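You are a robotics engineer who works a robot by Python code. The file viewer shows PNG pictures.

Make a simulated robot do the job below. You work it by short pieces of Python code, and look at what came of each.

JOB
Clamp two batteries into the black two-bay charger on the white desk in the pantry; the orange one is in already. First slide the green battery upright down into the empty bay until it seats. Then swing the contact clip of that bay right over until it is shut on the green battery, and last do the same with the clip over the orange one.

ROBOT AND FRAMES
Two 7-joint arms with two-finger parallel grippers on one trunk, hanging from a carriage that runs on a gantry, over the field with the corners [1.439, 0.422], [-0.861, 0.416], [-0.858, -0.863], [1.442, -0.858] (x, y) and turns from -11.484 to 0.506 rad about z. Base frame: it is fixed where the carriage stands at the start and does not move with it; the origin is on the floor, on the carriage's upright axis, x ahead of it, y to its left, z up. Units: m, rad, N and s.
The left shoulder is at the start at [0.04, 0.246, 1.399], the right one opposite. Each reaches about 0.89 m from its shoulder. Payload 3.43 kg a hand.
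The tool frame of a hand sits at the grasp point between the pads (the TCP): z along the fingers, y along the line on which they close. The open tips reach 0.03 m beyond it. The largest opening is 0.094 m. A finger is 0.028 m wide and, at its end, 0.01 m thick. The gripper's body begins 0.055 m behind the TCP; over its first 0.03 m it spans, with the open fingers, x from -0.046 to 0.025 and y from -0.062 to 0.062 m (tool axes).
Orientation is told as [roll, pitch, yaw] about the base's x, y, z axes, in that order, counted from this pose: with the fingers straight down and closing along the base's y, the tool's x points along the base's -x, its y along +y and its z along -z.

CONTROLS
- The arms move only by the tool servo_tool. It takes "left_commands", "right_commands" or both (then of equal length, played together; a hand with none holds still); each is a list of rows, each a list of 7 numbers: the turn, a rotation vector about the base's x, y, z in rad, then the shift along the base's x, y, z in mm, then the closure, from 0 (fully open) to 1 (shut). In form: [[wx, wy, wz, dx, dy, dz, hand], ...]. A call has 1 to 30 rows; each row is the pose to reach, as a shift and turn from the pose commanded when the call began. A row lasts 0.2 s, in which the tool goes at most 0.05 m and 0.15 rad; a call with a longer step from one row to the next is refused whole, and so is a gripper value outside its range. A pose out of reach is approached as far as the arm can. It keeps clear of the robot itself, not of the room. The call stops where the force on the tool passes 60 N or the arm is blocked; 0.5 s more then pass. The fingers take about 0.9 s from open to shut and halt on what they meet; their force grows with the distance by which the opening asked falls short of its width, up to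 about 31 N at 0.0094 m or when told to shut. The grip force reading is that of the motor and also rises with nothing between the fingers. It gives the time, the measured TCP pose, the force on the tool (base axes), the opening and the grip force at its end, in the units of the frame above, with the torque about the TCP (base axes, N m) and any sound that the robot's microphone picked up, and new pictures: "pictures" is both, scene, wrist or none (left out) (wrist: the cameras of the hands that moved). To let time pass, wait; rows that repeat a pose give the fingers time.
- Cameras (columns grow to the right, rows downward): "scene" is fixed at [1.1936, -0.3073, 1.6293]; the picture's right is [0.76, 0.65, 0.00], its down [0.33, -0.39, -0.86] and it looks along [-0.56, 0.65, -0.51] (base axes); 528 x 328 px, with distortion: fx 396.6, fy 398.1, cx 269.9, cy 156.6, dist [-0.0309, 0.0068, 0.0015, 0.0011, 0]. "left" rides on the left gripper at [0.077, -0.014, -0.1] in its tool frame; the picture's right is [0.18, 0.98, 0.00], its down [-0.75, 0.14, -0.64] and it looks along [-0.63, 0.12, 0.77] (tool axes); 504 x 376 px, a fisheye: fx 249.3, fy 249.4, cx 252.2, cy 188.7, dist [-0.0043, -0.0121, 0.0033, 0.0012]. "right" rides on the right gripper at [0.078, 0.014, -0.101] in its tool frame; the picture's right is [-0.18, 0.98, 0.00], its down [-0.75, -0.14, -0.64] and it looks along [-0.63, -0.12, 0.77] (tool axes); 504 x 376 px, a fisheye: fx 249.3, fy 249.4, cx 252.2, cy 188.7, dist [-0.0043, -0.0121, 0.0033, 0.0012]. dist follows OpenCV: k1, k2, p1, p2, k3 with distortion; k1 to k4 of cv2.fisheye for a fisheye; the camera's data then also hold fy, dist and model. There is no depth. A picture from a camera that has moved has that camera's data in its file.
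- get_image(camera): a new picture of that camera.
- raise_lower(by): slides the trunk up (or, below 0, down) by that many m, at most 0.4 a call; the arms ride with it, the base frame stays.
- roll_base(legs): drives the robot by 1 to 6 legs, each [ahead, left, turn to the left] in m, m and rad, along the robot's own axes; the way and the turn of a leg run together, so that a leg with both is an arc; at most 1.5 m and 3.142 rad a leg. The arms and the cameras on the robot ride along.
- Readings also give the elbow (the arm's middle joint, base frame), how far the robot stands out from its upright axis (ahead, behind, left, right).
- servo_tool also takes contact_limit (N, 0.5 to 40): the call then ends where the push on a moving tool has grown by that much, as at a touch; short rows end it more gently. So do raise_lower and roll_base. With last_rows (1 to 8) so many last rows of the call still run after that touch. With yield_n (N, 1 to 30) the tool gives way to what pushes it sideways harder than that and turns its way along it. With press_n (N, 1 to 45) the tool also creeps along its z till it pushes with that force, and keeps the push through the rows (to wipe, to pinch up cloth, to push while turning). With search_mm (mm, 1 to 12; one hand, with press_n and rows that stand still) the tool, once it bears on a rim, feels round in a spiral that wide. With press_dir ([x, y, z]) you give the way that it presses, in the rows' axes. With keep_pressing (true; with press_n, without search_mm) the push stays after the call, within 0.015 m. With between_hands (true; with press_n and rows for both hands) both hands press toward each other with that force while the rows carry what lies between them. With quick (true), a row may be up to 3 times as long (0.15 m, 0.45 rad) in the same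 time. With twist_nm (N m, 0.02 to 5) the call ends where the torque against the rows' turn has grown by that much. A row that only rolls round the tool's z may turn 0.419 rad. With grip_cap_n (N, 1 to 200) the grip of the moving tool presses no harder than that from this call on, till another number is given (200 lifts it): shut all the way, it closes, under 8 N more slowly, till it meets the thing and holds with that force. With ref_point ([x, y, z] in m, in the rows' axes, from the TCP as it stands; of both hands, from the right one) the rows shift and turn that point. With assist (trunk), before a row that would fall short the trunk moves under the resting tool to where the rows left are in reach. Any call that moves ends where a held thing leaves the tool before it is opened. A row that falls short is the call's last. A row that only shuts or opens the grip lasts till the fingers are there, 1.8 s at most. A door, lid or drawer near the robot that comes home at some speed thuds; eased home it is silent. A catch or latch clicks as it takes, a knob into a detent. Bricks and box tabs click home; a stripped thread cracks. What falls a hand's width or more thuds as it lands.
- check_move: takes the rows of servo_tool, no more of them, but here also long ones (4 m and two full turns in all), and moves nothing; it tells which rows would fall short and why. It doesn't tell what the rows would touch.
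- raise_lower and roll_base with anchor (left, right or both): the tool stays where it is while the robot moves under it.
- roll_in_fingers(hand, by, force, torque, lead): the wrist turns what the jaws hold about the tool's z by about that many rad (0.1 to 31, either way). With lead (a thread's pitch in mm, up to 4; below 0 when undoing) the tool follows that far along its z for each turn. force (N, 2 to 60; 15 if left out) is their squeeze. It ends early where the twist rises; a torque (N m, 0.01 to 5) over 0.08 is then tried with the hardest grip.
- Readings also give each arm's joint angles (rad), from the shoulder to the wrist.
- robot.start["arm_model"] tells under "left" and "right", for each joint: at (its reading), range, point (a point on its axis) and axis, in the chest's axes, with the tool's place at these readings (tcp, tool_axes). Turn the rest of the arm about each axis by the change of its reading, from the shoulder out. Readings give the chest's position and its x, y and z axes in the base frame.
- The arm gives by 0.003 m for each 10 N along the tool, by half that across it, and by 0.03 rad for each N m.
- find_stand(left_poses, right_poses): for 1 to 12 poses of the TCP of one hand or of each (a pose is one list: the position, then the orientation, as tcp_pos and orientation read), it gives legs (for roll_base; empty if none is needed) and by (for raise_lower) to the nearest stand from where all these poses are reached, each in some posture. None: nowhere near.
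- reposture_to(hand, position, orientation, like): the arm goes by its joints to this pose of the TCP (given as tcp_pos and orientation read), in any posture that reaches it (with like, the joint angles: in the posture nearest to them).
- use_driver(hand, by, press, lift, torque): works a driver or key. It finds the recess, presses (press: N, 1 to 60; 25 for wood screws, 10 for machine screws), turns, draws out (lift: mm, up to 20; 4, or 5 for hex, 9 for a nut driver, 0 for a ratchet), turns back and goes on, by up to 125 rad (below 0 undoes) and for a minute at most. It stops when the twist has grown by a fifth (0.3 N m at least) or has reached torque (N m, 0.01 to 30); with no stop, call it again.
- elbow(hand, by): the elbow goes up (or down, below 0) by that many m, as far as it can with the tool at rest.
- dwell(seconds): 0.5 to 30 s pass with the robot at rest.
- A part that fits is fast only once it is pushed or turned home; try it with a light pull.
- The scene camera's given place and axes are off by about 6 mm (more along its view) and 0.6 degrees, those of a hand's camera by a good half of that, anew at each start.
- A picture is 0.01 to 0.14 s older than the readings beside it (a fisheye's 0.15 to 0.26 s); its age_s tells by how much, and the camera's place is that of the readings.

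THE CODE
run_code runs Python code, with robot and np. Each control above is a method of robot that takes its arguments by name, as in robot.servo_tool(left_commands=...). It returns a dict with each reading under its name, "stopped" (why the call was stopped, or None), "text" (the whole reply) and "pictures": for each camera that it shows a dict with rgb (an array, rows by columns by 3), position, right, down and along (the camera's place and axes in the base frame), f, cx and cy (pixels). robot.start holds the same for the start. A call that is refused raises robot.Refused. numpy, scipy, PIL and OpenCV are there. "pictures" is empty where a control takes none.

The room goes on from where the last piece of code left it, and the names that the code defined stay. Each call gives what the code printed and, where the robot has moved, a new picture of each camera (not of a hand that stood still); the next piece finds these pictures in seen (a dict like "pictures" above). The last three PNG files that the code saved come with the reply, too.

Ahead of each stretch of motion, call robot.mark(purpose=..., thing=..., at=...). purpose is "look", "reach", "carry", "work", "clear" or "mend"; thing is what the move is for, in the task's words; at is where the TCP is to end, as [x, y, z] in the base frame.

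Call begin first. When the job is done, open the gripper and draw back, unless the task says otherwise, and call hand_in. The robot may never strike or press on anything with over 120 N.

Request:
begin()

```text
The code runs in /workdir/runs/start0.
t: 0.0
left_tcp_pos: [0.4555, 0.421, 1.27]
left_orientation: [0.001, 0.0, 0.0]
left_wrist_force: [0.4, 0.5, 0.1]
left_wrist_torque: [-0.01, -0.04, 0.01]
left_gripper_width: 0.0938
left_gripper_force: 0.1
left_joint angles: [-0.489, 2.276, 0.435, 1.82, -1.237, 0.546, 2.239]
left_elbow: [0.1729, 0.4962, 1.5915]
right_tcp_pos: [0.3206, 0.003, 1.2552]
right_orientation: [0.0, 0.002, -0.001]
right_wrist_force: [0.0, 0.3, -0.1]
right_wrist_torque: [-0.01, -0.01, 0.0]
right_gripper_width: 0.0942
right_gripper_force: 0.2
right_joint angles: [2.325, 0.176, -1.873, 2.147, -1.016, 0.534, -2.704]
right_elbow: [0.2922, -0.2787, 1.6244]
trunk travel left (down, up): [-0.632, 0.149]
robot x, y, heading: [0.0009, -0.0024, 0.002]
stands out: [0.508, 0.094, 0.579, 0.352]
chest position: [0.0001, 0.0001, 1.3991]
chest axes: [[1.0, 0.0, 0.0], [0.0, 1.0, 0.0], [0.0, 0.0, 1.0]]
at 0 s; pictures: scene, right, left
```

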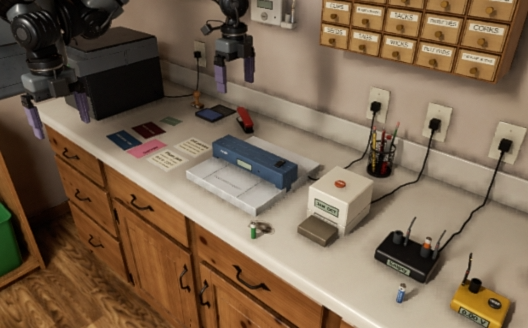

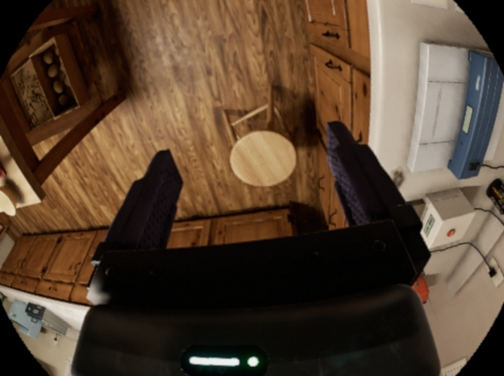

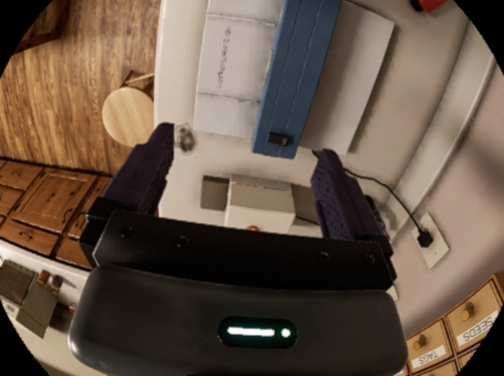

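```python
from PIL import Image
import cv2
print(robot.start.keys())
P=robot.start['pictures']
for k,v in P.items():
    print(k,{a:(b if a!='rgb' else b.shape) for a,b in v.items()})
print(robot.start['arm_model'])
def crop(img,x0,y0,x1,y1,s,name):
    im=Image.fromarray(np.asarray(img).astype(np.uint8)).crop((x0,y0,x1,y1)).resize((int((x1-x0)*s),int((y1-y0)*s)),Image.BICUBIC); im.save(name)
crop(P['scene']['rgb'],360,195,528,328,7,'a.png')
crop(P['scene']['rgb'],220,190,320,270,10,'b.png')
crop(P['scene']['rgb'],0,0,528,328,2.5,'c.png')
```

```text
dict_keys(['stopped', 'text', 't', 'left_tcp_pos', 'left_orientation', 'left_wrist_force', 'left_wrist_torque', 'left_gripper_width', 'left_gripper_force', 'left_joint angles', 'left_elbow', 'right_tcp_pos', 'right_orientation', 'right_wrist_force', 'right_wrist_torque', 'right_gripper_width', 'right_gripper_force', 'right_joint angles', 'right_elbow', 'trunk travel left (down, up)', 'robot x, y, heading', 'stands out', 'chest position', 'chest axes', 'pictures', 'arm_model'])
scene {'position': array([ 1.1936, -0.3073,  1.6293]), 'right': array([0.759 , 0.6511, 0.    ]), 'down': array([ 0.3341, -0.3894, -0.8583]), 'along': array([-0.5589,  0.6515, -0.5131]), 'f': 396.6, 'cx': 269.9, 'cy': 156.6, 'fy': 398.1, 'dist': array([-0.0309,  0.0068,  0.0015,  0.0011,  0.    ]), 'model': 'radial', 'age_s': 0.019, 'rgb': (328, 528, 3)}
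right {'position': array([0.2416, 0.017 , 1.3551]), 'right': array([ 1.842e-01,  9.829e-01, -3.000e-04]), 'down': array([ 0.7534, -0.141 ,  0.6422]), 'along': array([ 0.6312, -0.1185, -0.7666]), 'f': 249.3, 'cx': 252.2, 'cy': 188.7, 'fy': 249.4, 'dist': array([-0.0043, -0.0121,  0.0033,  0.0012]), 'model': 'fisheye', 'age_s': 0.182, 'rgb': (376, 504, 3)}
left {'position': array([0.3776, 0.4064, 1.3677]), 'right': array([-0.1843,  0.9829,  0.0016]), 'down': array([0.7537, 0.1403, 0.642 ]), 'along': array([ 0.6308,  0.1196, -0.7667]), 'f': 249.3, 'cx': 252.2, 'cy': 188.7, 'fy': 249.4, 'dist': array([-0.0043, -0.0121,  0.0033,  0.0012]), 'model': 'fisheye', 'age_s': 0.165, 'rgb': (376, 504, 3)}
{'left': {'at': [-0.48922, 2.27556, 0.43406, 1.81985, -1.23674, 0.54559, 2.23926], 'range': [[-1.15192, 2.96706], [-0.40143, 2.56563], [-2.56563, 2.56563], [0.03491, 2.51327], [-1.46608, 1.46608], [-2.00713, 2.00713], [-3.00197, 3.00197]], 'point': [[0.04, 0.1732, 0.0], [0.04, 0.2462, 0.0], [0.0709, 0.3236, 0.0581], [0.1729, 0.4957, 0.1893], [0.4292, 0.3888, 0.1262], [0.4543, 0.4207, 0.0594], [0.4543, 0.4206, 0.0044]], 'axis': [[0.0, -1.0, 0.0], [0.8827, 0.0, -0.47], [-0.3045, -0.7617, -0.5719], [0.0465, 0.5878, -0.8077], [-0.5296, -0.6711, -0.5188], [-0.7849, 0.6196, -0.0001], [-0.0001, 0.0002, 1.0]], 'slides': [False, False, False, False, False, False, False], 'tcp': [0.4543, 0.4206, -0.1306], 'tool_axes': [[-1.0, -0.0003, -0.0001], [-0.0003, 1.0, -0.0002], [0.0001, -0.0002, -1.0]]}, 'right': {'at': [2.32513, 0.17558, -1.87291, 2.14623, -1.01648, 0.53459, -2.70404], 'range': [[-1.15192, 2.96706], [-0.40143, 2.56563], [-2.56563, 2.56563], [0.03491, 2.51327], [-1.46608, 1.46608], [-2.00713, 2.00713], [-3.00197, 3.00197]], 'point': [[0.04, -0.1732, 0.0], [0.04, -0.2462, 0.0], [0.1129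, -0.2639, 0.0685], [0.2933, -0.276, 0.2252], [0.2843, -0.0144, 0.1129], [0.3204, 0.0025, 0.0457], [0.3205, 0.0024, -0.0093]], 'axis': [[0.0, -1.0, 0.0], [0.6847, 0.0, -0.7288], [0.7176, -0.1747, 0.6742], [-0.6159, 0.293, 0.7314], [0.779, 0.3651, 0.5097], [-0.4242, 0.9056, -0.0003], [0.0004, -0.0001, -1.0]], 'slides': [False, False, False, False, False, False, False], 'tcp': [0.3205, 0.0024, -0.1443], 'tool_axes': [[-1.0, -0.0005, -0.0004], [-0.0005, 1.0, -0.0001], [0.0004, -0.0001, -1.0]]}}
at 0 s; pictures: a.png, b.png, c.png
```

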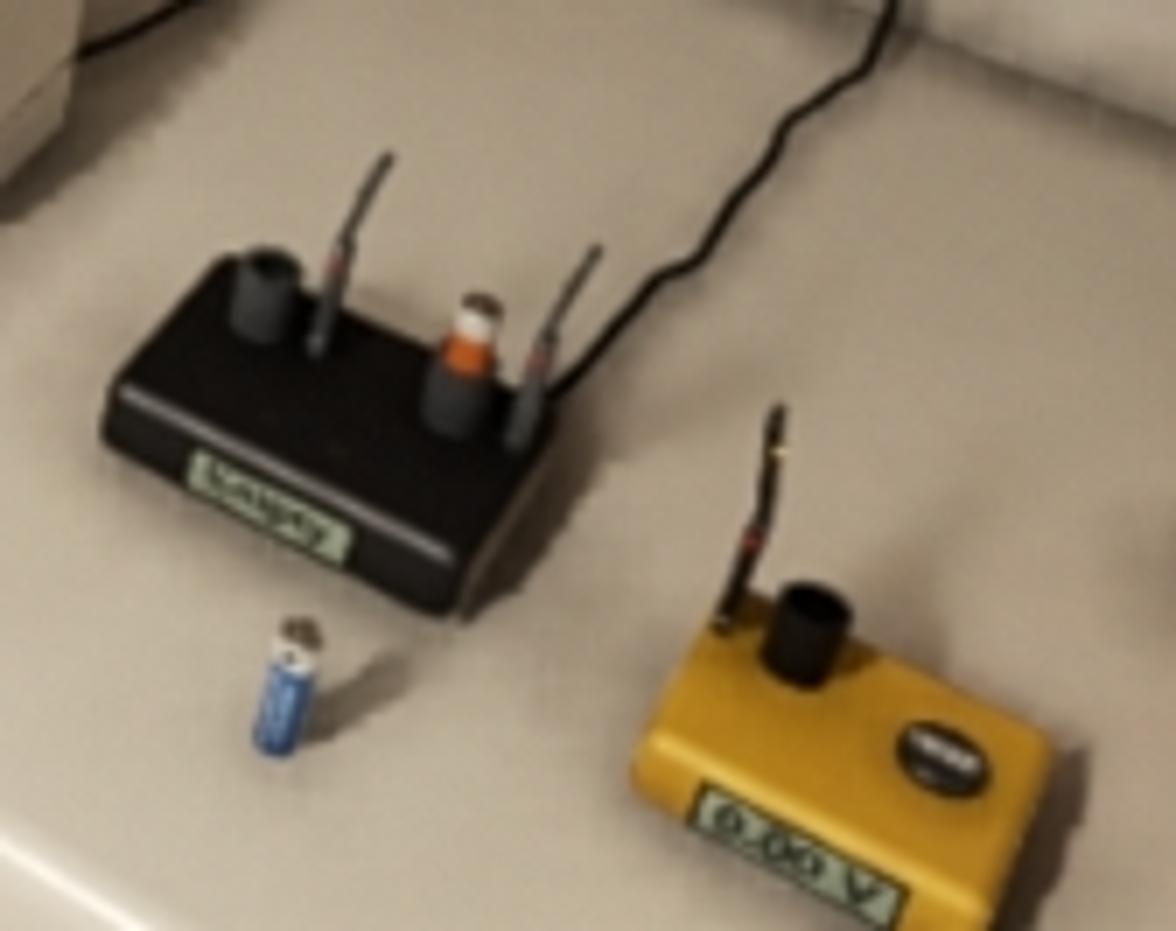

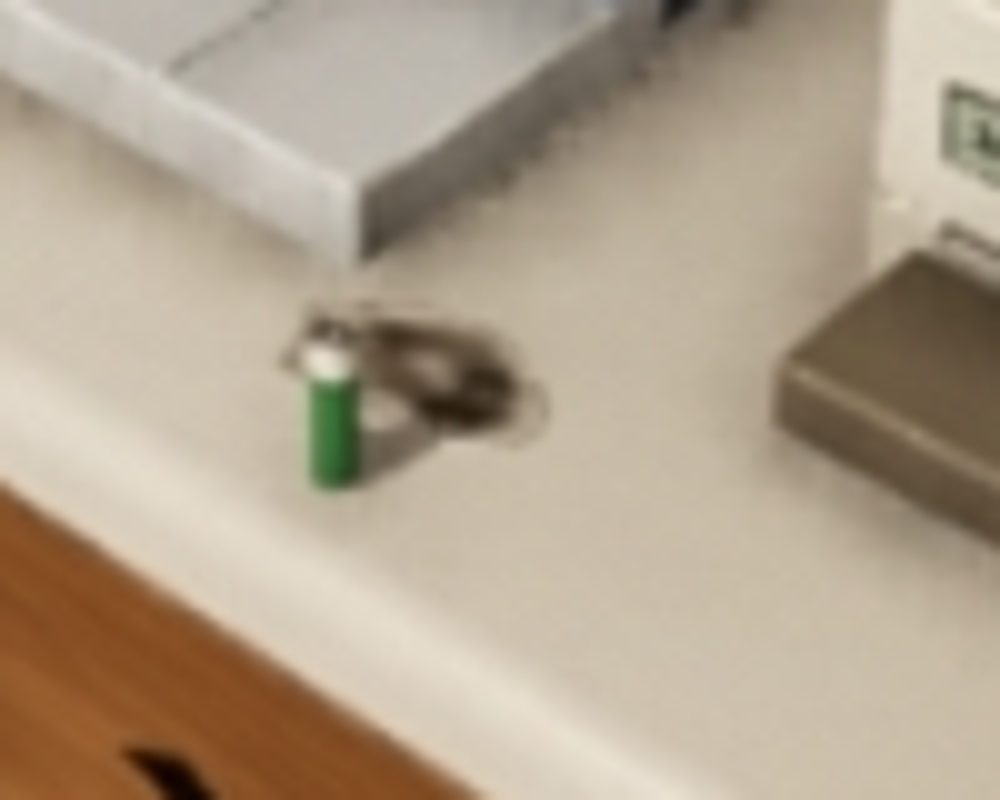

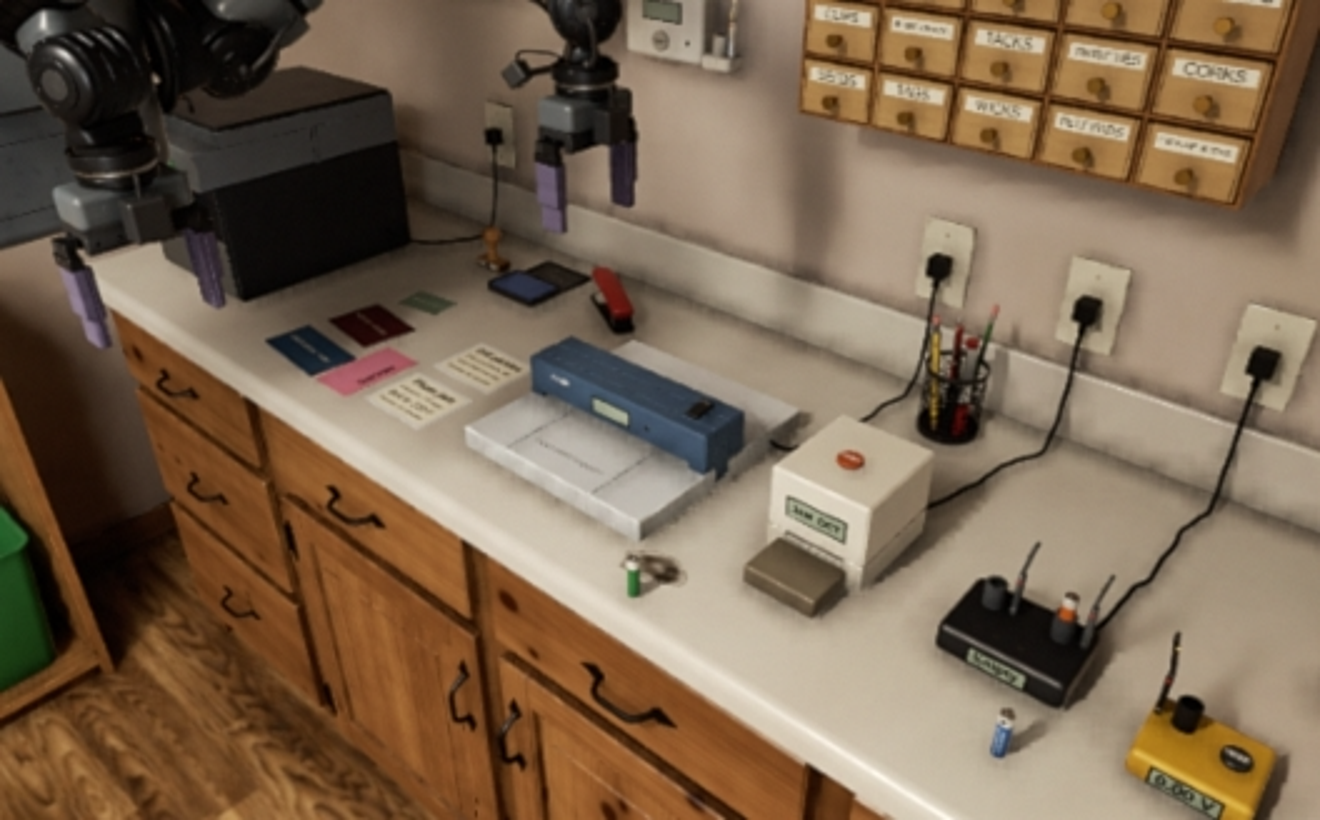

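```python
def ray(c,u,v):
    K=np.array([[c['f'],0,c['cx']],[0,c.get('fy',c['f']),c['cy']],[0,0,1.]])
    p=np.array([[[u,v]]],float)
    if c['model']=='fisheye':
        x,y=(u-c['cx'])/c['f'],(v-c['cy'])/c['fy']; td=np.hypot(x,y); t=td; k=c['dist']
        for _ in range(30):
            t=td/(1+k[0]*t**2+k[1]*t**4+k[2]*t**6+k[3]*t**8)
        d=np.array([np.sin(t)*x/max(td,1e-9),np.sin(t)*y/max(td,1e-9),np.cos(t)])
    else:
        q=cv2.undistortPoints(p,K,np.array(c['dist']))[0,0]; d=np.array([q[0],q[1],1.])
    w=d[0]*c['right']+d[1]*c['down']+d[2]*c['along']
    return np.array(c['position']),w/np.linalg.norm(w)
def proj(c,p):
    p=np.asarray(p,float)-c['position']
    x,y,z=p@c['right'],p@c['down'],p@c['along']; k=c['dist']
    if c['model']=='fisheye':
        r=np.hypot(x,y); t=np.arctan2(r,z); td=t*(1+k[0]*t**2+k[1]*t**4+k[2]*t**6+k[3]*t**8)
        a,b=td*x/r,td*y/r
    else:
        x,y=x/z,y/z; r2=x*x+y*y; g=1+k[0]*r2+k[1]*r2**2+k[4]*r2**3
        a=x*g+2*k[2]*x*y+k[3]*(r2+2*x*x); b=y*g+k[2]*(r2+2*y*y)+2*k[3]*x*y
    return np.stack([c['cx']+c['f']*a,c['cy']+c['fy']*b],-1)
def onz(c,u,v,z):
    o,d=ray(c,u,v); return o+d*(z-o[2])/d[2]
def tri(*obs):
    A=np.zeros((3,3));b=np.zeros(3);R=[]
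    for c,u,v in obs:
        o,d=ray(c,u,v); M=np.eye(3)-np.outer(d,d); A+=M;b+=M@o;R.append((M,o))
    p=np.linalg.solve(A,b); return p,[round(float(np.linalg.norm(M@(p-o)))*1000,1) for M,o in R]
np.set_printoptions(precision=4,suppress=True)
from PIL import ImageDraw
def gcrop(c,x0,y0,x1,y1,s,name,step=10,pts=None,gam=1.0):
    a=np.asarray(c['rgb']).astype(float)
    a=(255*(np.clip(a,0,255)/255)**gam).astype(np.uint8)
    im=Image.fromarray(a).crop((x0,y0,x1,y1)).resize((int((x1-x0)*s),int((y1-y0)*s)),Image.BICUBIC)
    d=ImageDraw.Draw(im)
    for x in range((x0//step+1)*step,x1,step):
        X=(x-x0+.5)*s; d.line([(X,0),(X,8)],fill=(0,255,255)); d.text((X+2,8),str(x),fill=(0,255,255))
    for y in range((y0//step+1)*step,y1,step):
        Y=(y-y0+.5)*s; d.line([(0,Y),(8,Y)],fill=(0,255,255)); d.text((10,Y-5),str(y),fill=(0,255,255))
    if pts is not None:
        for u,v in proj(c,np.array(pts)):
            X=(u-x0+.5)*s;Y=(v-y0+.5)*s; d.ellipse([X-1.2,Y-1.2,X+1.2,Y+1.2],fill=(255,0,255))
    im.save(name)
def avg(cam,n=6):
    L=[robot.get_image(camera=cam)['pictures'][cam] for _ in range(n)]
    c=dict(L[-1]); c['rgb']=np.mean([l['rgb'].astype(float) for l in L],0); return c
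S0=P['scene'];L0=P['left'];R0=P['right']
gcrop(L0,140,90,340,250,6,'a.png')
gcrop(R0,360,20,504,260,4.5,'b.png')
gcrop(S0,175,120,385,260,6,'c.png')
```

```text
at 0 s; pictures: a.png, b.png, c.png
```

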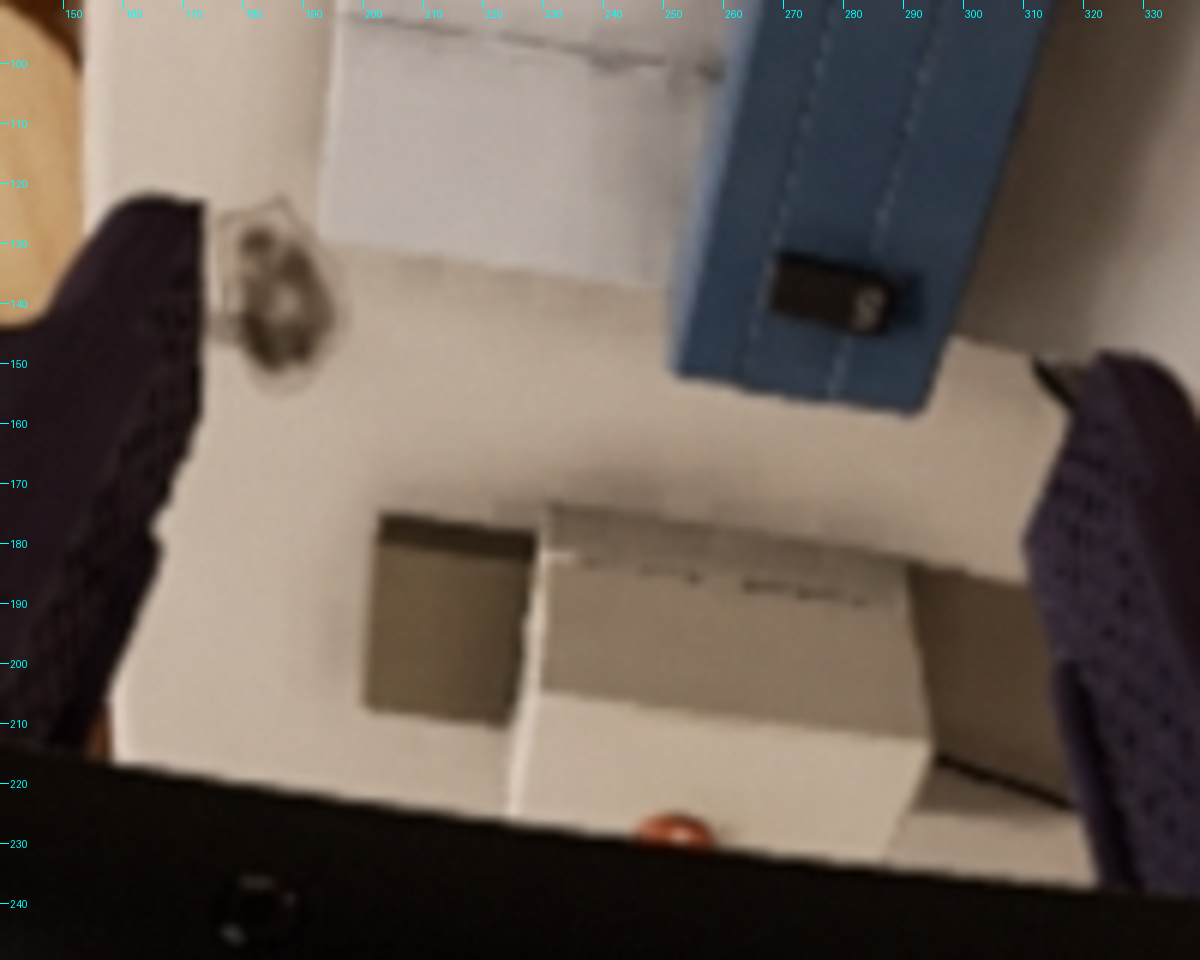

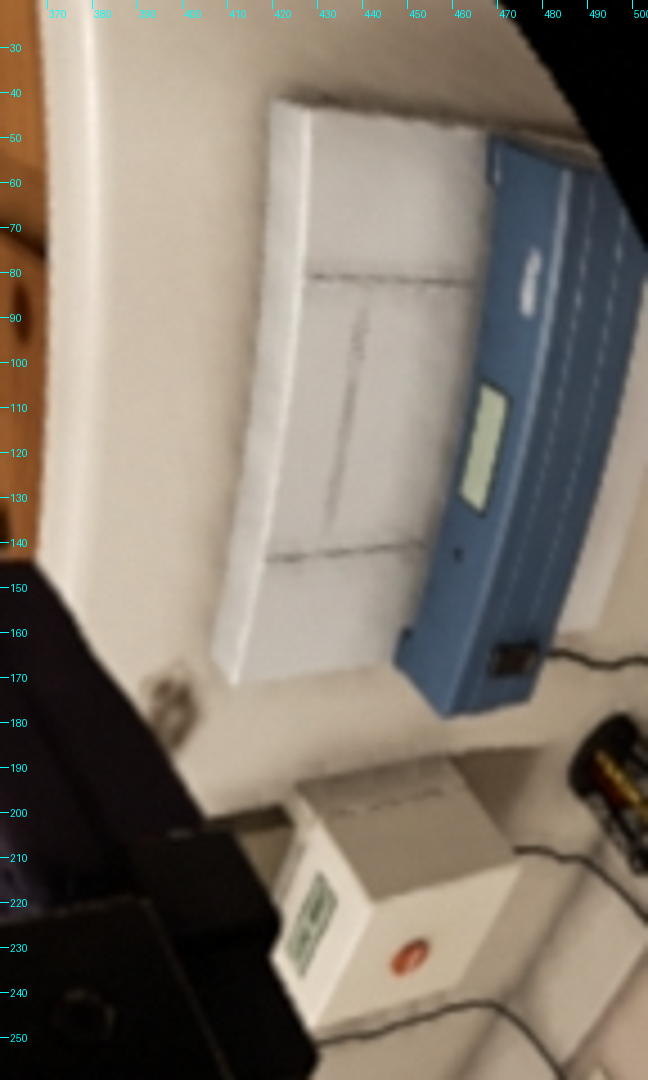

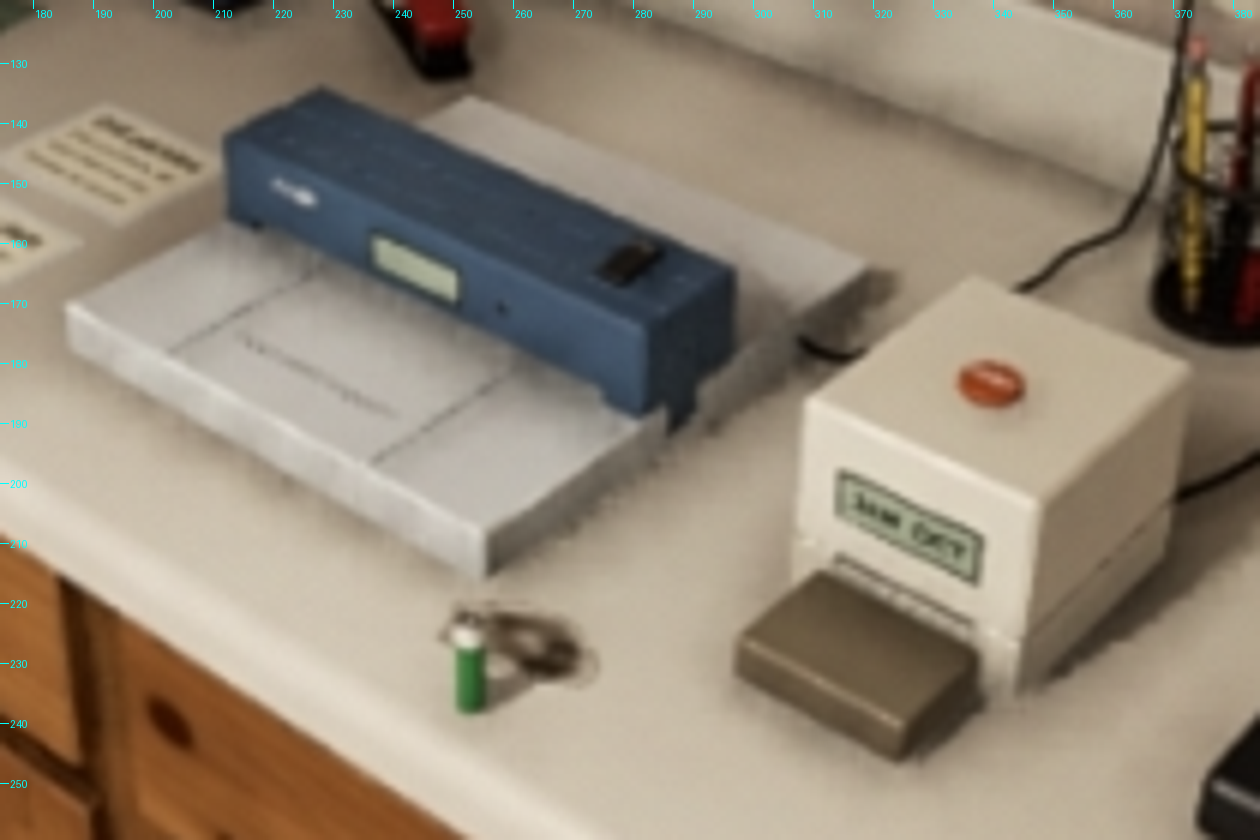

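```python
print('lam corner',tri((S0,255,208.5),(L0,192.7,130),(R0,411.5,171.2)))
print('stain',tri((S0,263,227.2),(L0,186.5,139.5),(R0,397.8,176.5)))
print('button',tri((S0,339.7,182.5),(L0,252,229),(R0,450.5,232)))
print('box corner',tri((S0,308.7,186),(L0,229,204.5),(R0,442,220)))
print('switch',tri((S0,279.3,163),(L0,277.5,138),(R0,473.5,166)))
print('tray',tri((S0,297,231.5),(L0,202.7,175.2)))
S0=avg('scene',10)
gcrop(S0,368,208,458,290,13,'a.png',step=5,gam=0.7)
gcrop(S0,238,212,278,246,24,'b.png',step=5)
```

```text
lam corner (array([0.5982, 0.331 , 0.9436]), [5.5, 5.5, 2.2])
stain (array([0.6397, 0.3152, 0.9102]), [4.5, 5.4, 4.0])
button (array([0.7658, 0.479 , 1.0272]), [1.4, 0.5, 1.5])
box corner (array([0.7075, 0.4223, 1.0212]), [3.7, 2.3, 1.6])
switch (array([0.5578, 0.4818, 1.0049]), [4.2, 3.7, 2.1])
tray (array([0.726 , 0.3549, 0.917 ]), [4.3, 4.3])
at 0 s; pictures: a.png, b.png
```

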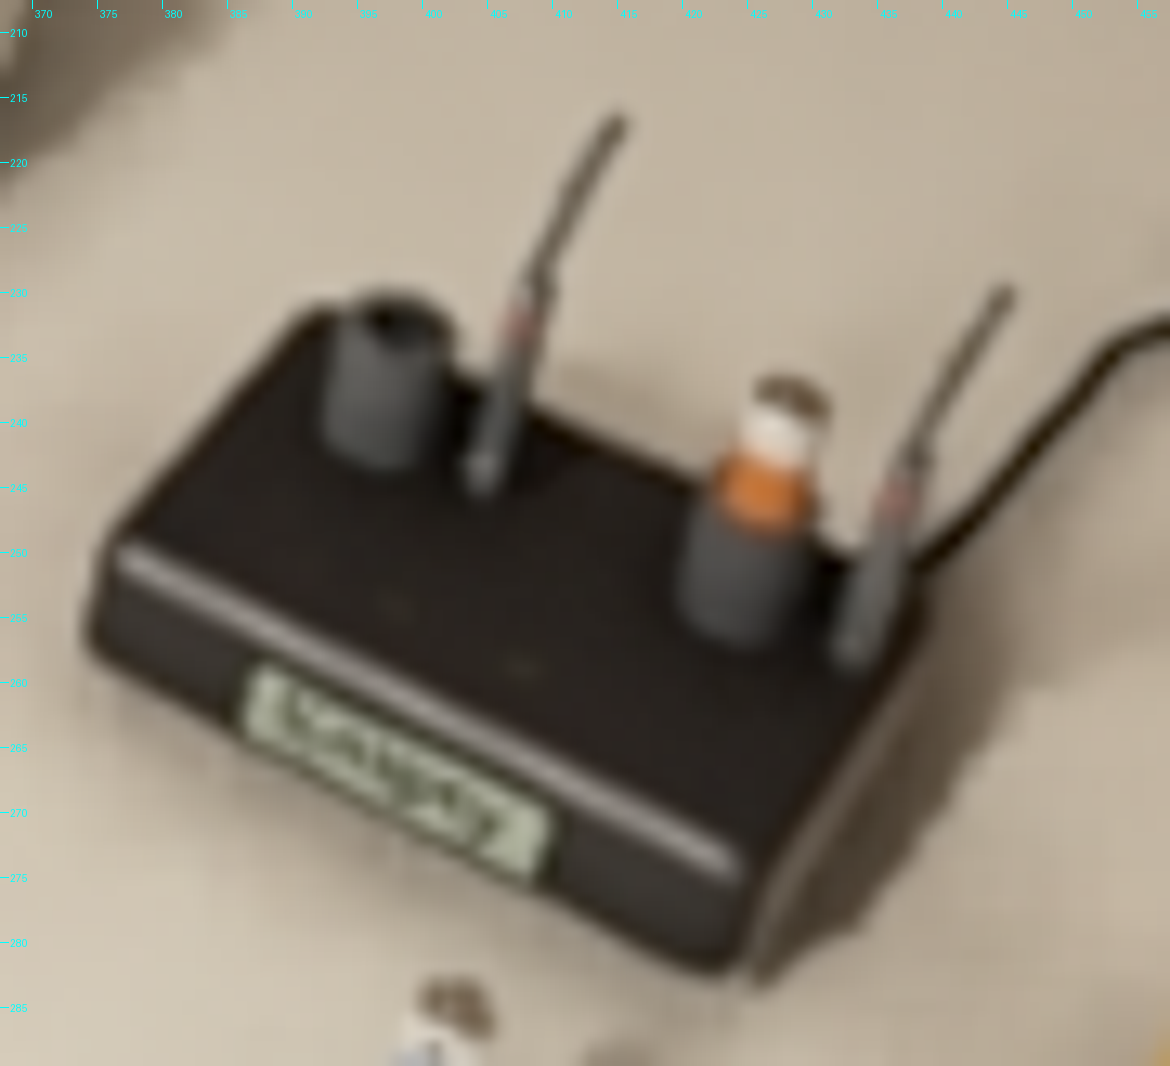

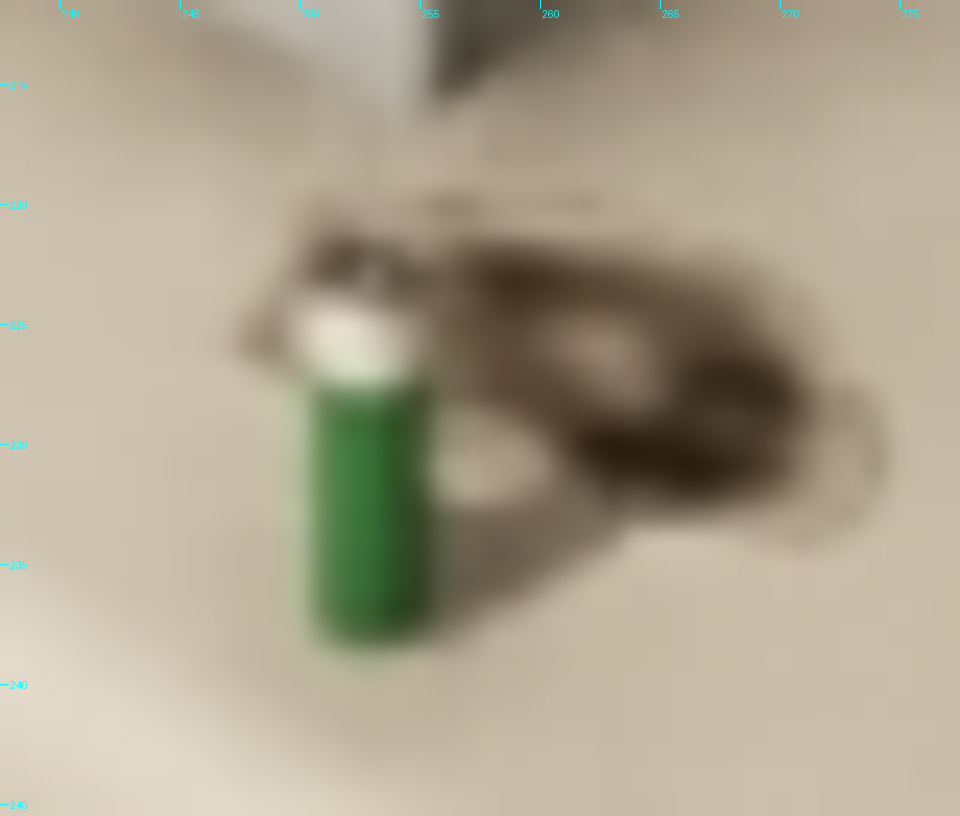

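```python
zd=0.915
def above(c,u,v,xy):
    o,d=ray(c,u,v); t=((np.array(xy[:2])-o[:2])@d[:2])/(d[:2]@d[:2]); return o+t*d
def ony(c,u,v,y):
    o,d=ray(c,u,v); return o+d*(y-o[1])/d[1]
g=onz(S0,253,236.8,zd);print('green',g,above(S0,252.7,222.7,g))
fl=onz(S0,374,257.5,zd);fr=onz(S0,424,283.5,zd);print('front',fl,fr,above(S0,376.3,249.5,fl),above(S0,425.5,274,fr))
zt=zd+0.026
print('top corners',[onz(S0,u,v,zt) for u,v in [(376,249),(425.5,274.5),(439,252),(392,230)]])
for n,b,t in [('bay1',(397,240.5),(398,232.3)),('bay2',(424.3,254),(426.2,245.5)),('or',(424.3,254),(428.5,238.5)),('post1',(404.6,244.5),(407.6,232.5)),('post2',(433,257.7),(436.7,246))]:
    p=onz(S0,*b,zt);print(n,p,above(S0,*t,p))
p=onz(S0,404.6,244.5,zt)
for uv in [(404.6,243),(407.6,232.5),(408.8,229),(415.3,216.5)]: print(ony(S0,*uv,p[1]))
p=onz(S0,433,257.7,zt)
for uv in [(433,257),(436.7,246),(438,242),(445,229.5)]: print(ony(S0,*uv,p[1]))
print('blue',onz(S0,399.5,301,zd))
print('yellow',[onz(S0,u,v,zd+.03) for u,v in [(451,300),(467,279),(510,300)]], onz(S0,463,284,zd+.03),above(S0,471,253,onz(S0,463,284,zd+.03)))
print('edge',onz(S0,200,207,zd),onz(S0,370,323,zd))
print('back',onz(S0,340,143,zd),onz(S0,520,210,zd))
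print('box',[onz(S0,u,v,1.022) for u,v in [(308.7,186),(336.5,165.5),(372.5,180.5),(347.5,202.5)]])
print('drawers',[ony(S0,u,v,0.70) for u,v in [(320,44),(494,83)]])
```

```text
green [0.6481 0.2603 0.915 ] [0.6483 0.2605 0.9628]
front [0.9255 0.4    0.915 ] [1.0526 0.4008 0.915 ] [0.9272 0.4006 0.9423] [1.0501 0.4003 0.9445]
top corners [array([0.9253, 0.4031, 0.941 ]), array([1.0499, 0.4025, 0.941 ]), array([1.0469, 0.4931, 0.941 ]), array([0.924 , 0.4926, 0.941 ])]
bay1 [0.9513 0.4644 0.941 ] [0.9495 0.4638 0.9673]
bay2 [1.0223 0.4634 0.941 ] [1.0214 0.4632 0.9681]
or [1.0223 0.4634 0.941 ] [1.0221 0.4633 0.9904]
post1 [0.972  0.4633 0.941 ] [0.9723 0.4634 0.9801]
post2 [1.043 0.465 0.941] [1.0436 0.4651 0.9787]
[0.9711 0.4633 0.9455]
[0.9724 0.4633 0.9802]
[0.9732 0.4633 0.9918]
[0.9811 0.4633 1.0344]
[1.0426 0.465  0.943 ]
[1.0436 0.465  0.9788]
[1.0439 0.465  0.9914]
[1.0506 0.465  1.033 ]
blue [1.0309 0.3184 0.915 ]
yellow [array([1.1199, 0.365 , 0.945 ]), array([1.1271, 0.4458, 0.945 ]), array([1.216 , 0.4459, 0.945 ])] [1.125  0.4254 0.945 ] [1.1194 0.4249 1.0347]
edge [0.4463 0.2523 0.915 ] [1.0086 0.2268 0.915 ]
back [0.5496 0.8445 0.915 ] [1.1587 0.8439 0.915 ]
box [array([0.709 , 0.4159, 1.022 ]), array([0.7099, 0.5509, 1.022 ]), array([0.8254, 0.5497, 1.022 ]), array([0.8247, 0.421 , 1.022 ])]
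drawers [array([0.5285, 0.7   , 1.308 ]), array([1.0201, 0.7   , 1.3053])]
at 0 s; pictures: none, as the robot has not moved
```

```python
poses=[[0.648,0.26,0.975,0,0,0],[0.95,0.464,1.0,0,0,0],[1.08,0.464,1.05,0,0,0],[1.08,0.464,1.09,0,0,0]]
print(robot.find_stand(left_poses=poses)['text'])
print(robot.find_stand(left_poses=poses[:1])['text'])
print(robot.check_move(left_commands=[[0,0,0,192,-161,-200,0.4],[0,0,0,192,-161,-295,0.4]])['text'])
print(robot.check_move(left_commands=[[0,0,0,0,-161,-200,0.4],[0,0,0,0,-161,-295,0.4],[0,0,0,0,43,-170,0.4],[0,0,0,0,43,-270,0.4],[0,0,0,135,43,-220,0.4]])['text'])
gcrop(S0,195,10,275,100,11,'a.png',gam=0.7)
gcrop(S0,10,55,110,145,10,'b.png',gam=0.7)
L0=avg('left',8)
gcrop(L0,70,100,410,290,4,'c.png',gam=0.5)
```

```text
legs: [[0.525, 0.15, 0.0]]
by: 0.0
legs: [[0.075, 0.0, 0.0]]
by: -0.1
left hand would fall short: row 1, 2 (row 1: joint 1, 2 at its end (1 is at the shoulder); short by 0.113 m and 0.0 rad; another posture of the arm reaches the last pose; with assist the robot looks for a place from which the rows are in reach)
left hand would fall short: row 2, 5 (row 2: joint 1, 2 at its end (1 is at the shoulder); short by 0.056 m and 0.0 rad; another posture of the arm reaches the last pose; with assist the robot looks for a place from which the rows are in reach)
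at 0 s; pictures: scene, a.png, b.png, c.png
```

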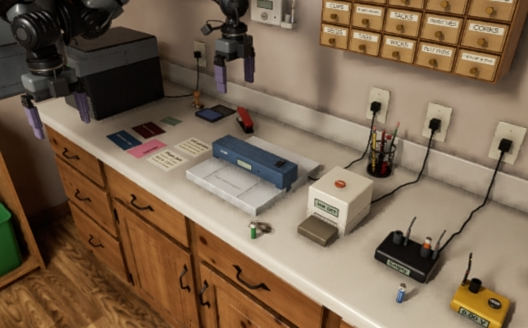

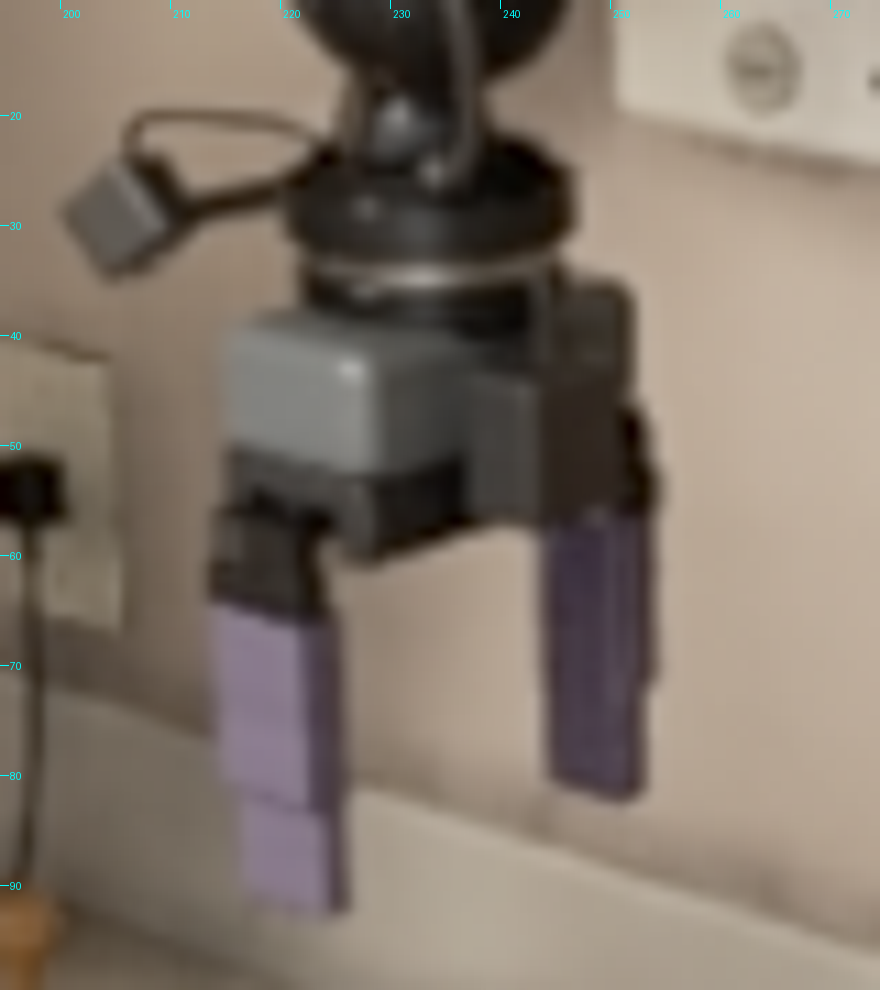

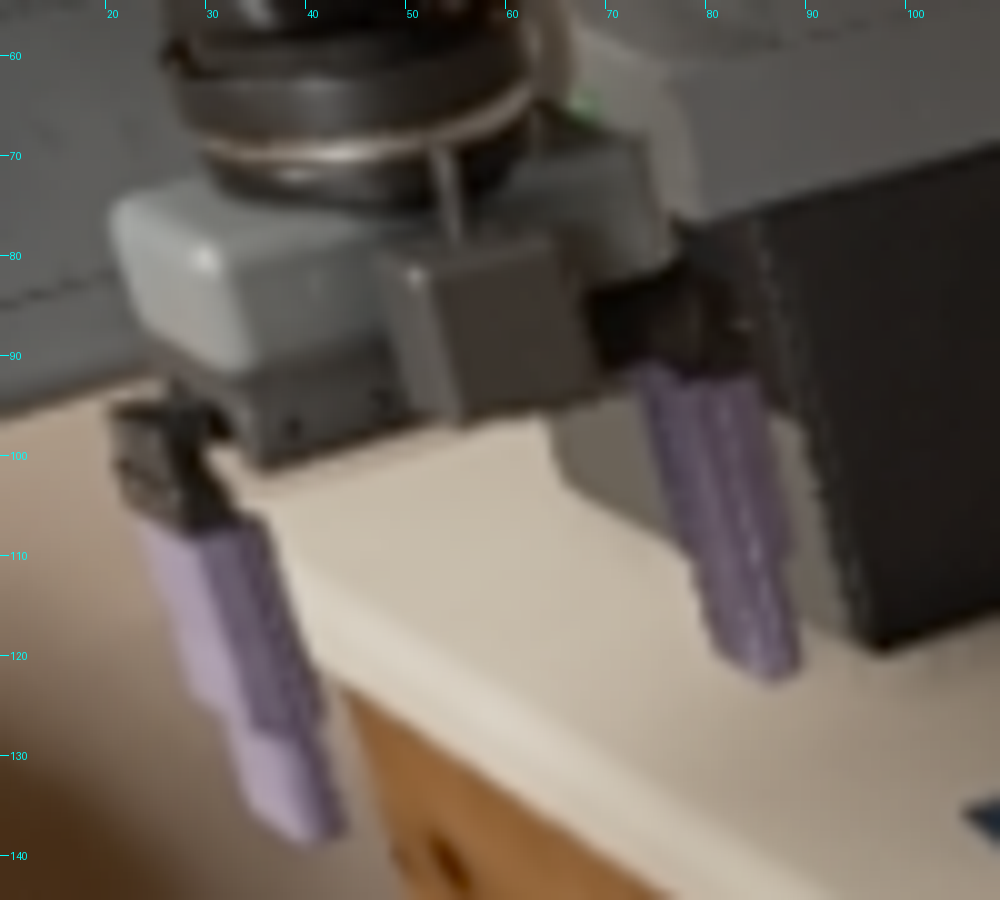

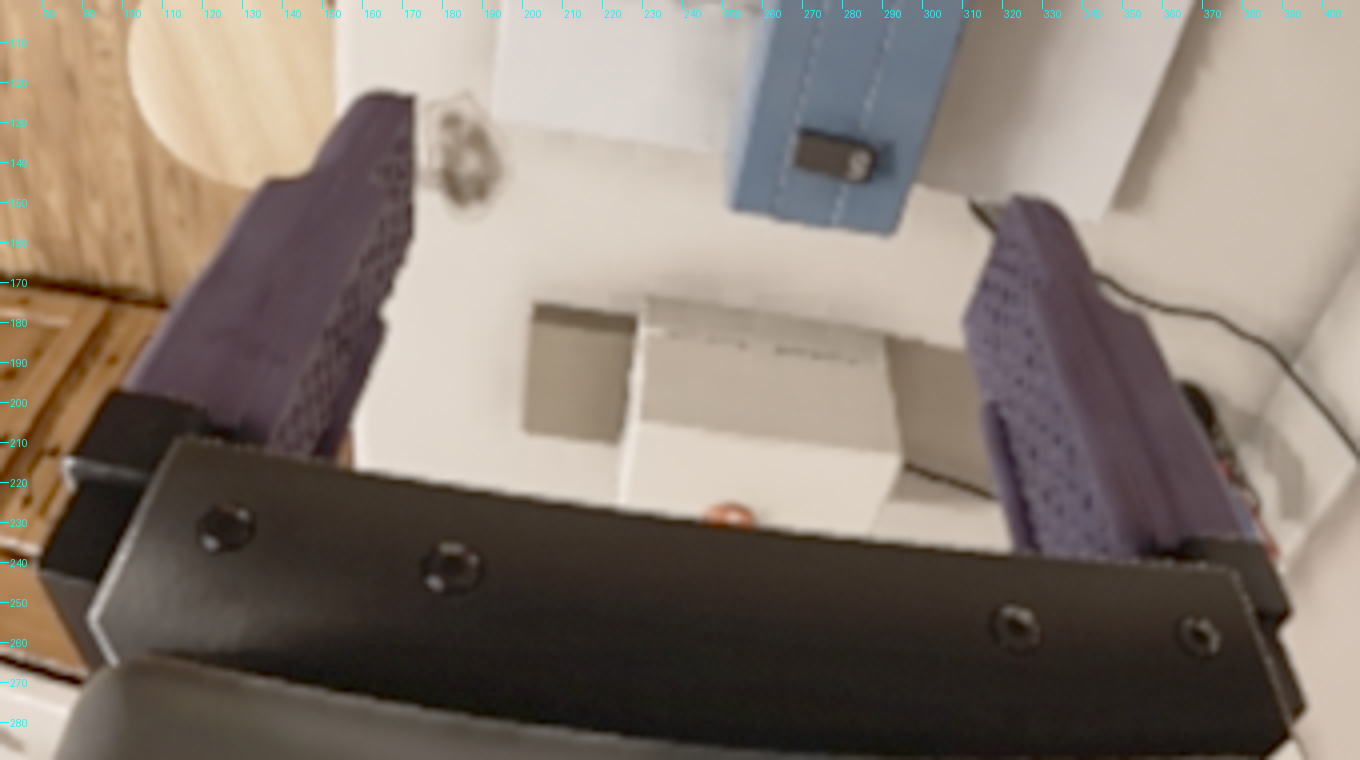

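```python
p0=np.array(robot.start['left_tcp_pos'])
path=[[0.648,0.26,1.06],[0.648,0.26,0.97],[0.648,0.26,1.05],[0.80,0.28,1.09],[0.92,0.38,1.1],[0.95,0.464,1.1],[0.95,0.464,0.99],[1.01,0.464,1.05],[0.93,0.464,1.02],[1.0,0.464,1.09],[1.085,0.464,1.09],[1.085,0.464,1.04],[1.0,0.464,1.02]]
for dy in (0,0.05):
  for h in (0.1,0.15,0.2,0.25,0.3):
    for d in (0.35,0.4,0.45,0.5):
        rows=[[0,0,0,*((np.array(p)-p0-[d,dy,-h])*1000),0.5] for p in path]
        print(dy,h,d,robot.check_move(left_commands=rows)['text'][:150])
b=onz(S0,97,119,zd);print(b,above(S0,83,51,b))
print(tri((L0,128,116),(R0,263,158)))
```

```text
0 0.1 0.35 left hand would fall short: row 1, 3, 7, 8, 9, 10, 11, 12, 13 (row 1: joint 1, 4, 5 at its end (1 is at the shoulder); short by 0.008 m and 0.0 rad; a
0 0.1 0.4 left hand would fall short: row 1, 2, 3, 4, 11, 12, 13 (row 1: joint 4, 5 at its end (1 is at the shoulder); short by 0.072 m and 0.0 rad; another pos
0 0.1 0.45 left hand would fall short: row 1, 2, 3, 4, 11, 12 (row 1: joint 4, 5 at its end (1 is at the shoulder); short by 0.125 m and 0.0 rad; another posture
0 0.1 0.5 left hand would fall short: row 1, 2, 3, 4 (row 1: joint 4, 5 at its end (1 is at the shoulder); short by 0.171 m and 0.0 rad; another posture of the 
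0 0.15 0.35 left hand would fall short: row 1, 2, 3, 8, 9, 10, 11, 12, 13 (row 1: joint 4 at its end (1 is at the shoulder); short by 0.017 m and 0.0 rad; another
0 0.15 0.4 left hand would fall short: row 1, 2, 3, 4, 11, 12, 13 (row 1: joint 4 at its end (1 is at the shoulder); short by 0.072 m and 0.0 rad; another postur
0 0.15 0.45 left hand would fall short: row 1, 2, 3, 4, 11, 12 (row 1: joint 4, 5 at its end (1 is at the shoulder); short by 0.119 m and 0.0 rad; another posture
0 0.15 0.5 left hand would fall short: row 1, 2, 3, 4 (row 1: joint 4, 5 at its end (1 is at the shoulder); short by 0.165 m and 0.0 rad; another posture of the 
0 0.2 0.35 left hand would fall short: row 1, 2, 3, 6, 8, 9, 10, 11, 12, 13 (row 1: joint 4 at its end (1 is at the shoulder); short by 0.01 m and 0.0 rad; anoth
0 0.2 0.4 left hand would fall short: row 1, 2, 3, 4, 10, 11, 12, 13 (row 1: joint 4 at its end (1 is at the shoulder); short by 0.065 m and 0.0 rad; another po
0 0.2 0.45 left hand would fall short: row 1, 2, 3, 4, 11, 12 (row 1: joint 4, 5 at its end (1 is at the shoulder); short by 0.113 m and 0.0 rad; another posture
0 0.2 0.5 left hand would fall short: row 1, 2, 3, 4 (row 1: joint 4, 5 at its end (1 is at the shoulder); short by 0.161 m and 0.0 rad; another posture of the 
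0 0.25 0.35 left hand would fall short: row 2, 3, 5, 6, 7, 8, 9, 10, 11, 12, 13 (row 2: joint 4, 5, 7 at its end (1 is at the shoulder); short by 0.063 m and 0.0 
0 0.25 0.4 left hand would fall short: row 1, 2, 3, 4, 8, 10, 11, 12, 13 (row 1: joint 4 at its end (1 is at the shoulder); short by 0.054 m and 0.0 rad; another
0 0.25 0.45 left hand would fall short: row 1, 2, 3, 4, 11, 12 (row 1: joint 4, 5 at its end (1 is at the shoulder); short by 0.104 m and 0.0 rad; another posture
0 0.25 0.5 left hand would fall short: row 1, 2, 3, 4, 11 (row 1: joint 4, 5 at its end (1 is at the shoulder); short by 0.155 m and 0.0 rad; another posture of 
0 0.3 0.35 left hand would fall short: row 2, 5, 6, 7, 8, 9, 10, 11, 12, 13 (row 2: joint 4, 7 at its end (1 is at the shoulder); short by 0.018 m and 0.0 rad; a
0 0.3 0.4 left hand would fall short: row 1, 2, 3, 5, 6, 8, 10, 11, 12, 13 (row 1: joint 4 at its end (1 is at the shoulder); short by 0.028 m and 0.0 rad; anot
0 0.3 0.45 left hand would fall short: row 1, 2, 3, 4, 10, 11, 12, 13 (row 1: joint 4, 5 at its end (1 is at the shoulder); short by 0.089 m and 0.0 rad; another
0 0.3 0.5 left hand would fall short: row 1, 2, 3, 4, 11, 12 (row 1: joint 4, 5 at its end (1 is at the shoulder); short by 0.144 m and 0.0 rad; another posture
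0.05 0.1 0.35 left hand would fall short: row 1, 2, 3, 4, 7, 8, 9, 10, 11, 12, 13 (row 1: joint 7 at its end (1 is at the shoulder); short by 0.044 m and 0.0 rad; a
0.05 0.1 0.4 left hand would fall short: row 1, 2, 3, 4, 11, 12, 13 (row 1: joint 4, 5 at its end (1 is at the shoulder); short by 0.089 m and 0.0 rad; another pos
0.05 0.1 0.45 left hand would fall short: row 1, 2, 3, 4, 11, 12 (row 1: joint 4, 5 at its end (1 is at the shoulder); short by 0.144 m and 0.0 rad; another posture
0.05 0.1 0.5 left hand would fall short: row 1, 2, 3, 4 (row 1: joint 4, 5 at its end (1 is at the shoulder); short by 0.193 m and 0.0 rad; another posture of the 
0.05 0.15 0.35 left hand would fall short: row 1, 2, 3, 4, 8, 9, 10, 11, 12, 13 (row 1: joint 5, 7 at its end (1 is at the shoulder); short by 0.042 m and 0.0 rad; a
0.05 0.15 0.4 left hand would fall short: row 1, 2, 3, 4, 11, 12, 13 (row 1: joint 4 at its end (1 is at the shoulder); short by 0.086 m and 0.0 rad; another postur
0.05 0.15 0.45 left hand would fall short: row 1, 2, 3, 4, 11, 12 (row 1: joint 4 at its end (1 is at the shoulder); short by 0.14 m and 0.0 rad; another posture of 
0.05 0.15 0.5 left hand would fall short: row 1, 2, 3, 4 (row 1: joint 4, 5 at its end (1 is at the shoulder); short by 0.185 m and 0.0 rad; another posture of the 
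0.05 0.2 0.35 left hand would fall short: row 1, 2, 3, 4, 6, 8, 9, 10, 11, 12, 13 (row 1: joint 7 at its end (1 is at the shoulder); short by 0.04 m and 0.0 rad; an
0.05 0.2 0.4 left hand would fall short: row 1, 2, 3, 4, 10, 11, 12, 13 (row 1: joint 4 at its end (1 is at the shoulder); short by 0.08 m and 0.0 rad; another pos
0.05 0.2 0.45 left hand would fall short: row 1, 2, 3, 4, 11, 12 (row 1: joint 4 at its end (1 is at the shoulder); short by 0.132 m and 0.0 rad; another posture of
0.05 0.2 0.5 left hand would fall short: row 1, 2, 3, 4 (row 1: joint 4 at its end (1 is at the shoulder); short by 0.18 m and 0.0 rad; another posture of the arm 
0.05 0.25 0.35 left hand would fall short: row 1, 2, 3, 4, 5, 6, 7, 8, 9, 10, 11, 12, 13 (row 1: joint 5, 7 at its end (1 is at the shoulder); short by 0.03 m and 0.
0.05 0.25 0.4 left hand would fall short: row 1, 2, 3, 4, 8, 10, 11, 12, 13 (row 1: joint 4, 7 at its end (1 is at the shoulder); short by 0.068 m and 0.0 rad; anot
0.05 0.25 0.45 left hand would fall short: row 1, 2, 3, 4, 11, 12 (row 1: joint 4 at its end (1 is at the shoulder); short by 0.124 m and 0.0 rad; another posture of
0.05 0.25 0.5 left hand would fall short: row 1, 2, 3, 4, 11 (row 1: joint 4 at its end (1 is at the shoulder); short by 0.173 m and 0.0 rad; another posture of the
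0.05 0.3 0.35 left hand would fall short: row 1, 2, 3, 5, 6, 7, 8, 9, 10, 11, 12, 13 (row 1: joint 7 at its end (1 is at the shoulder); short by 0.017 m and 0.0 rad
0.05 0.3 0.4 left hand would fall short: row 1, 2, 3, 4, 5, 6, 8, 10, 11, 12, 13 (row 1: joint 4, 7 at its end (1 is at the shoulder); short by 0.051 m and 0.0 rad
0.05 0.3 0.45 left hand would fall short: row 1, 2, 3, 4, 10, 11, 12, 13 (row 1: joint 4, 5 at its end (1 is at the shoulder); short by 0.107 m and 0.0 rad; another
0.05 0.3 0.5 left hand would fall short: row 1, 2, 3, 4, 11, 12 (row 1: joint 4, 5 at its end (1 is at the shoulder); short by 0.164 m and 0.0 rad; another posture
[-0.3375  0.3597  0.915 ] [-0.3344  0.3668  1.2019]
(array([ 0.834 , -0.0467,  0.4419]), [2.8, 2.8])
at 0 s; pictures: scene
```

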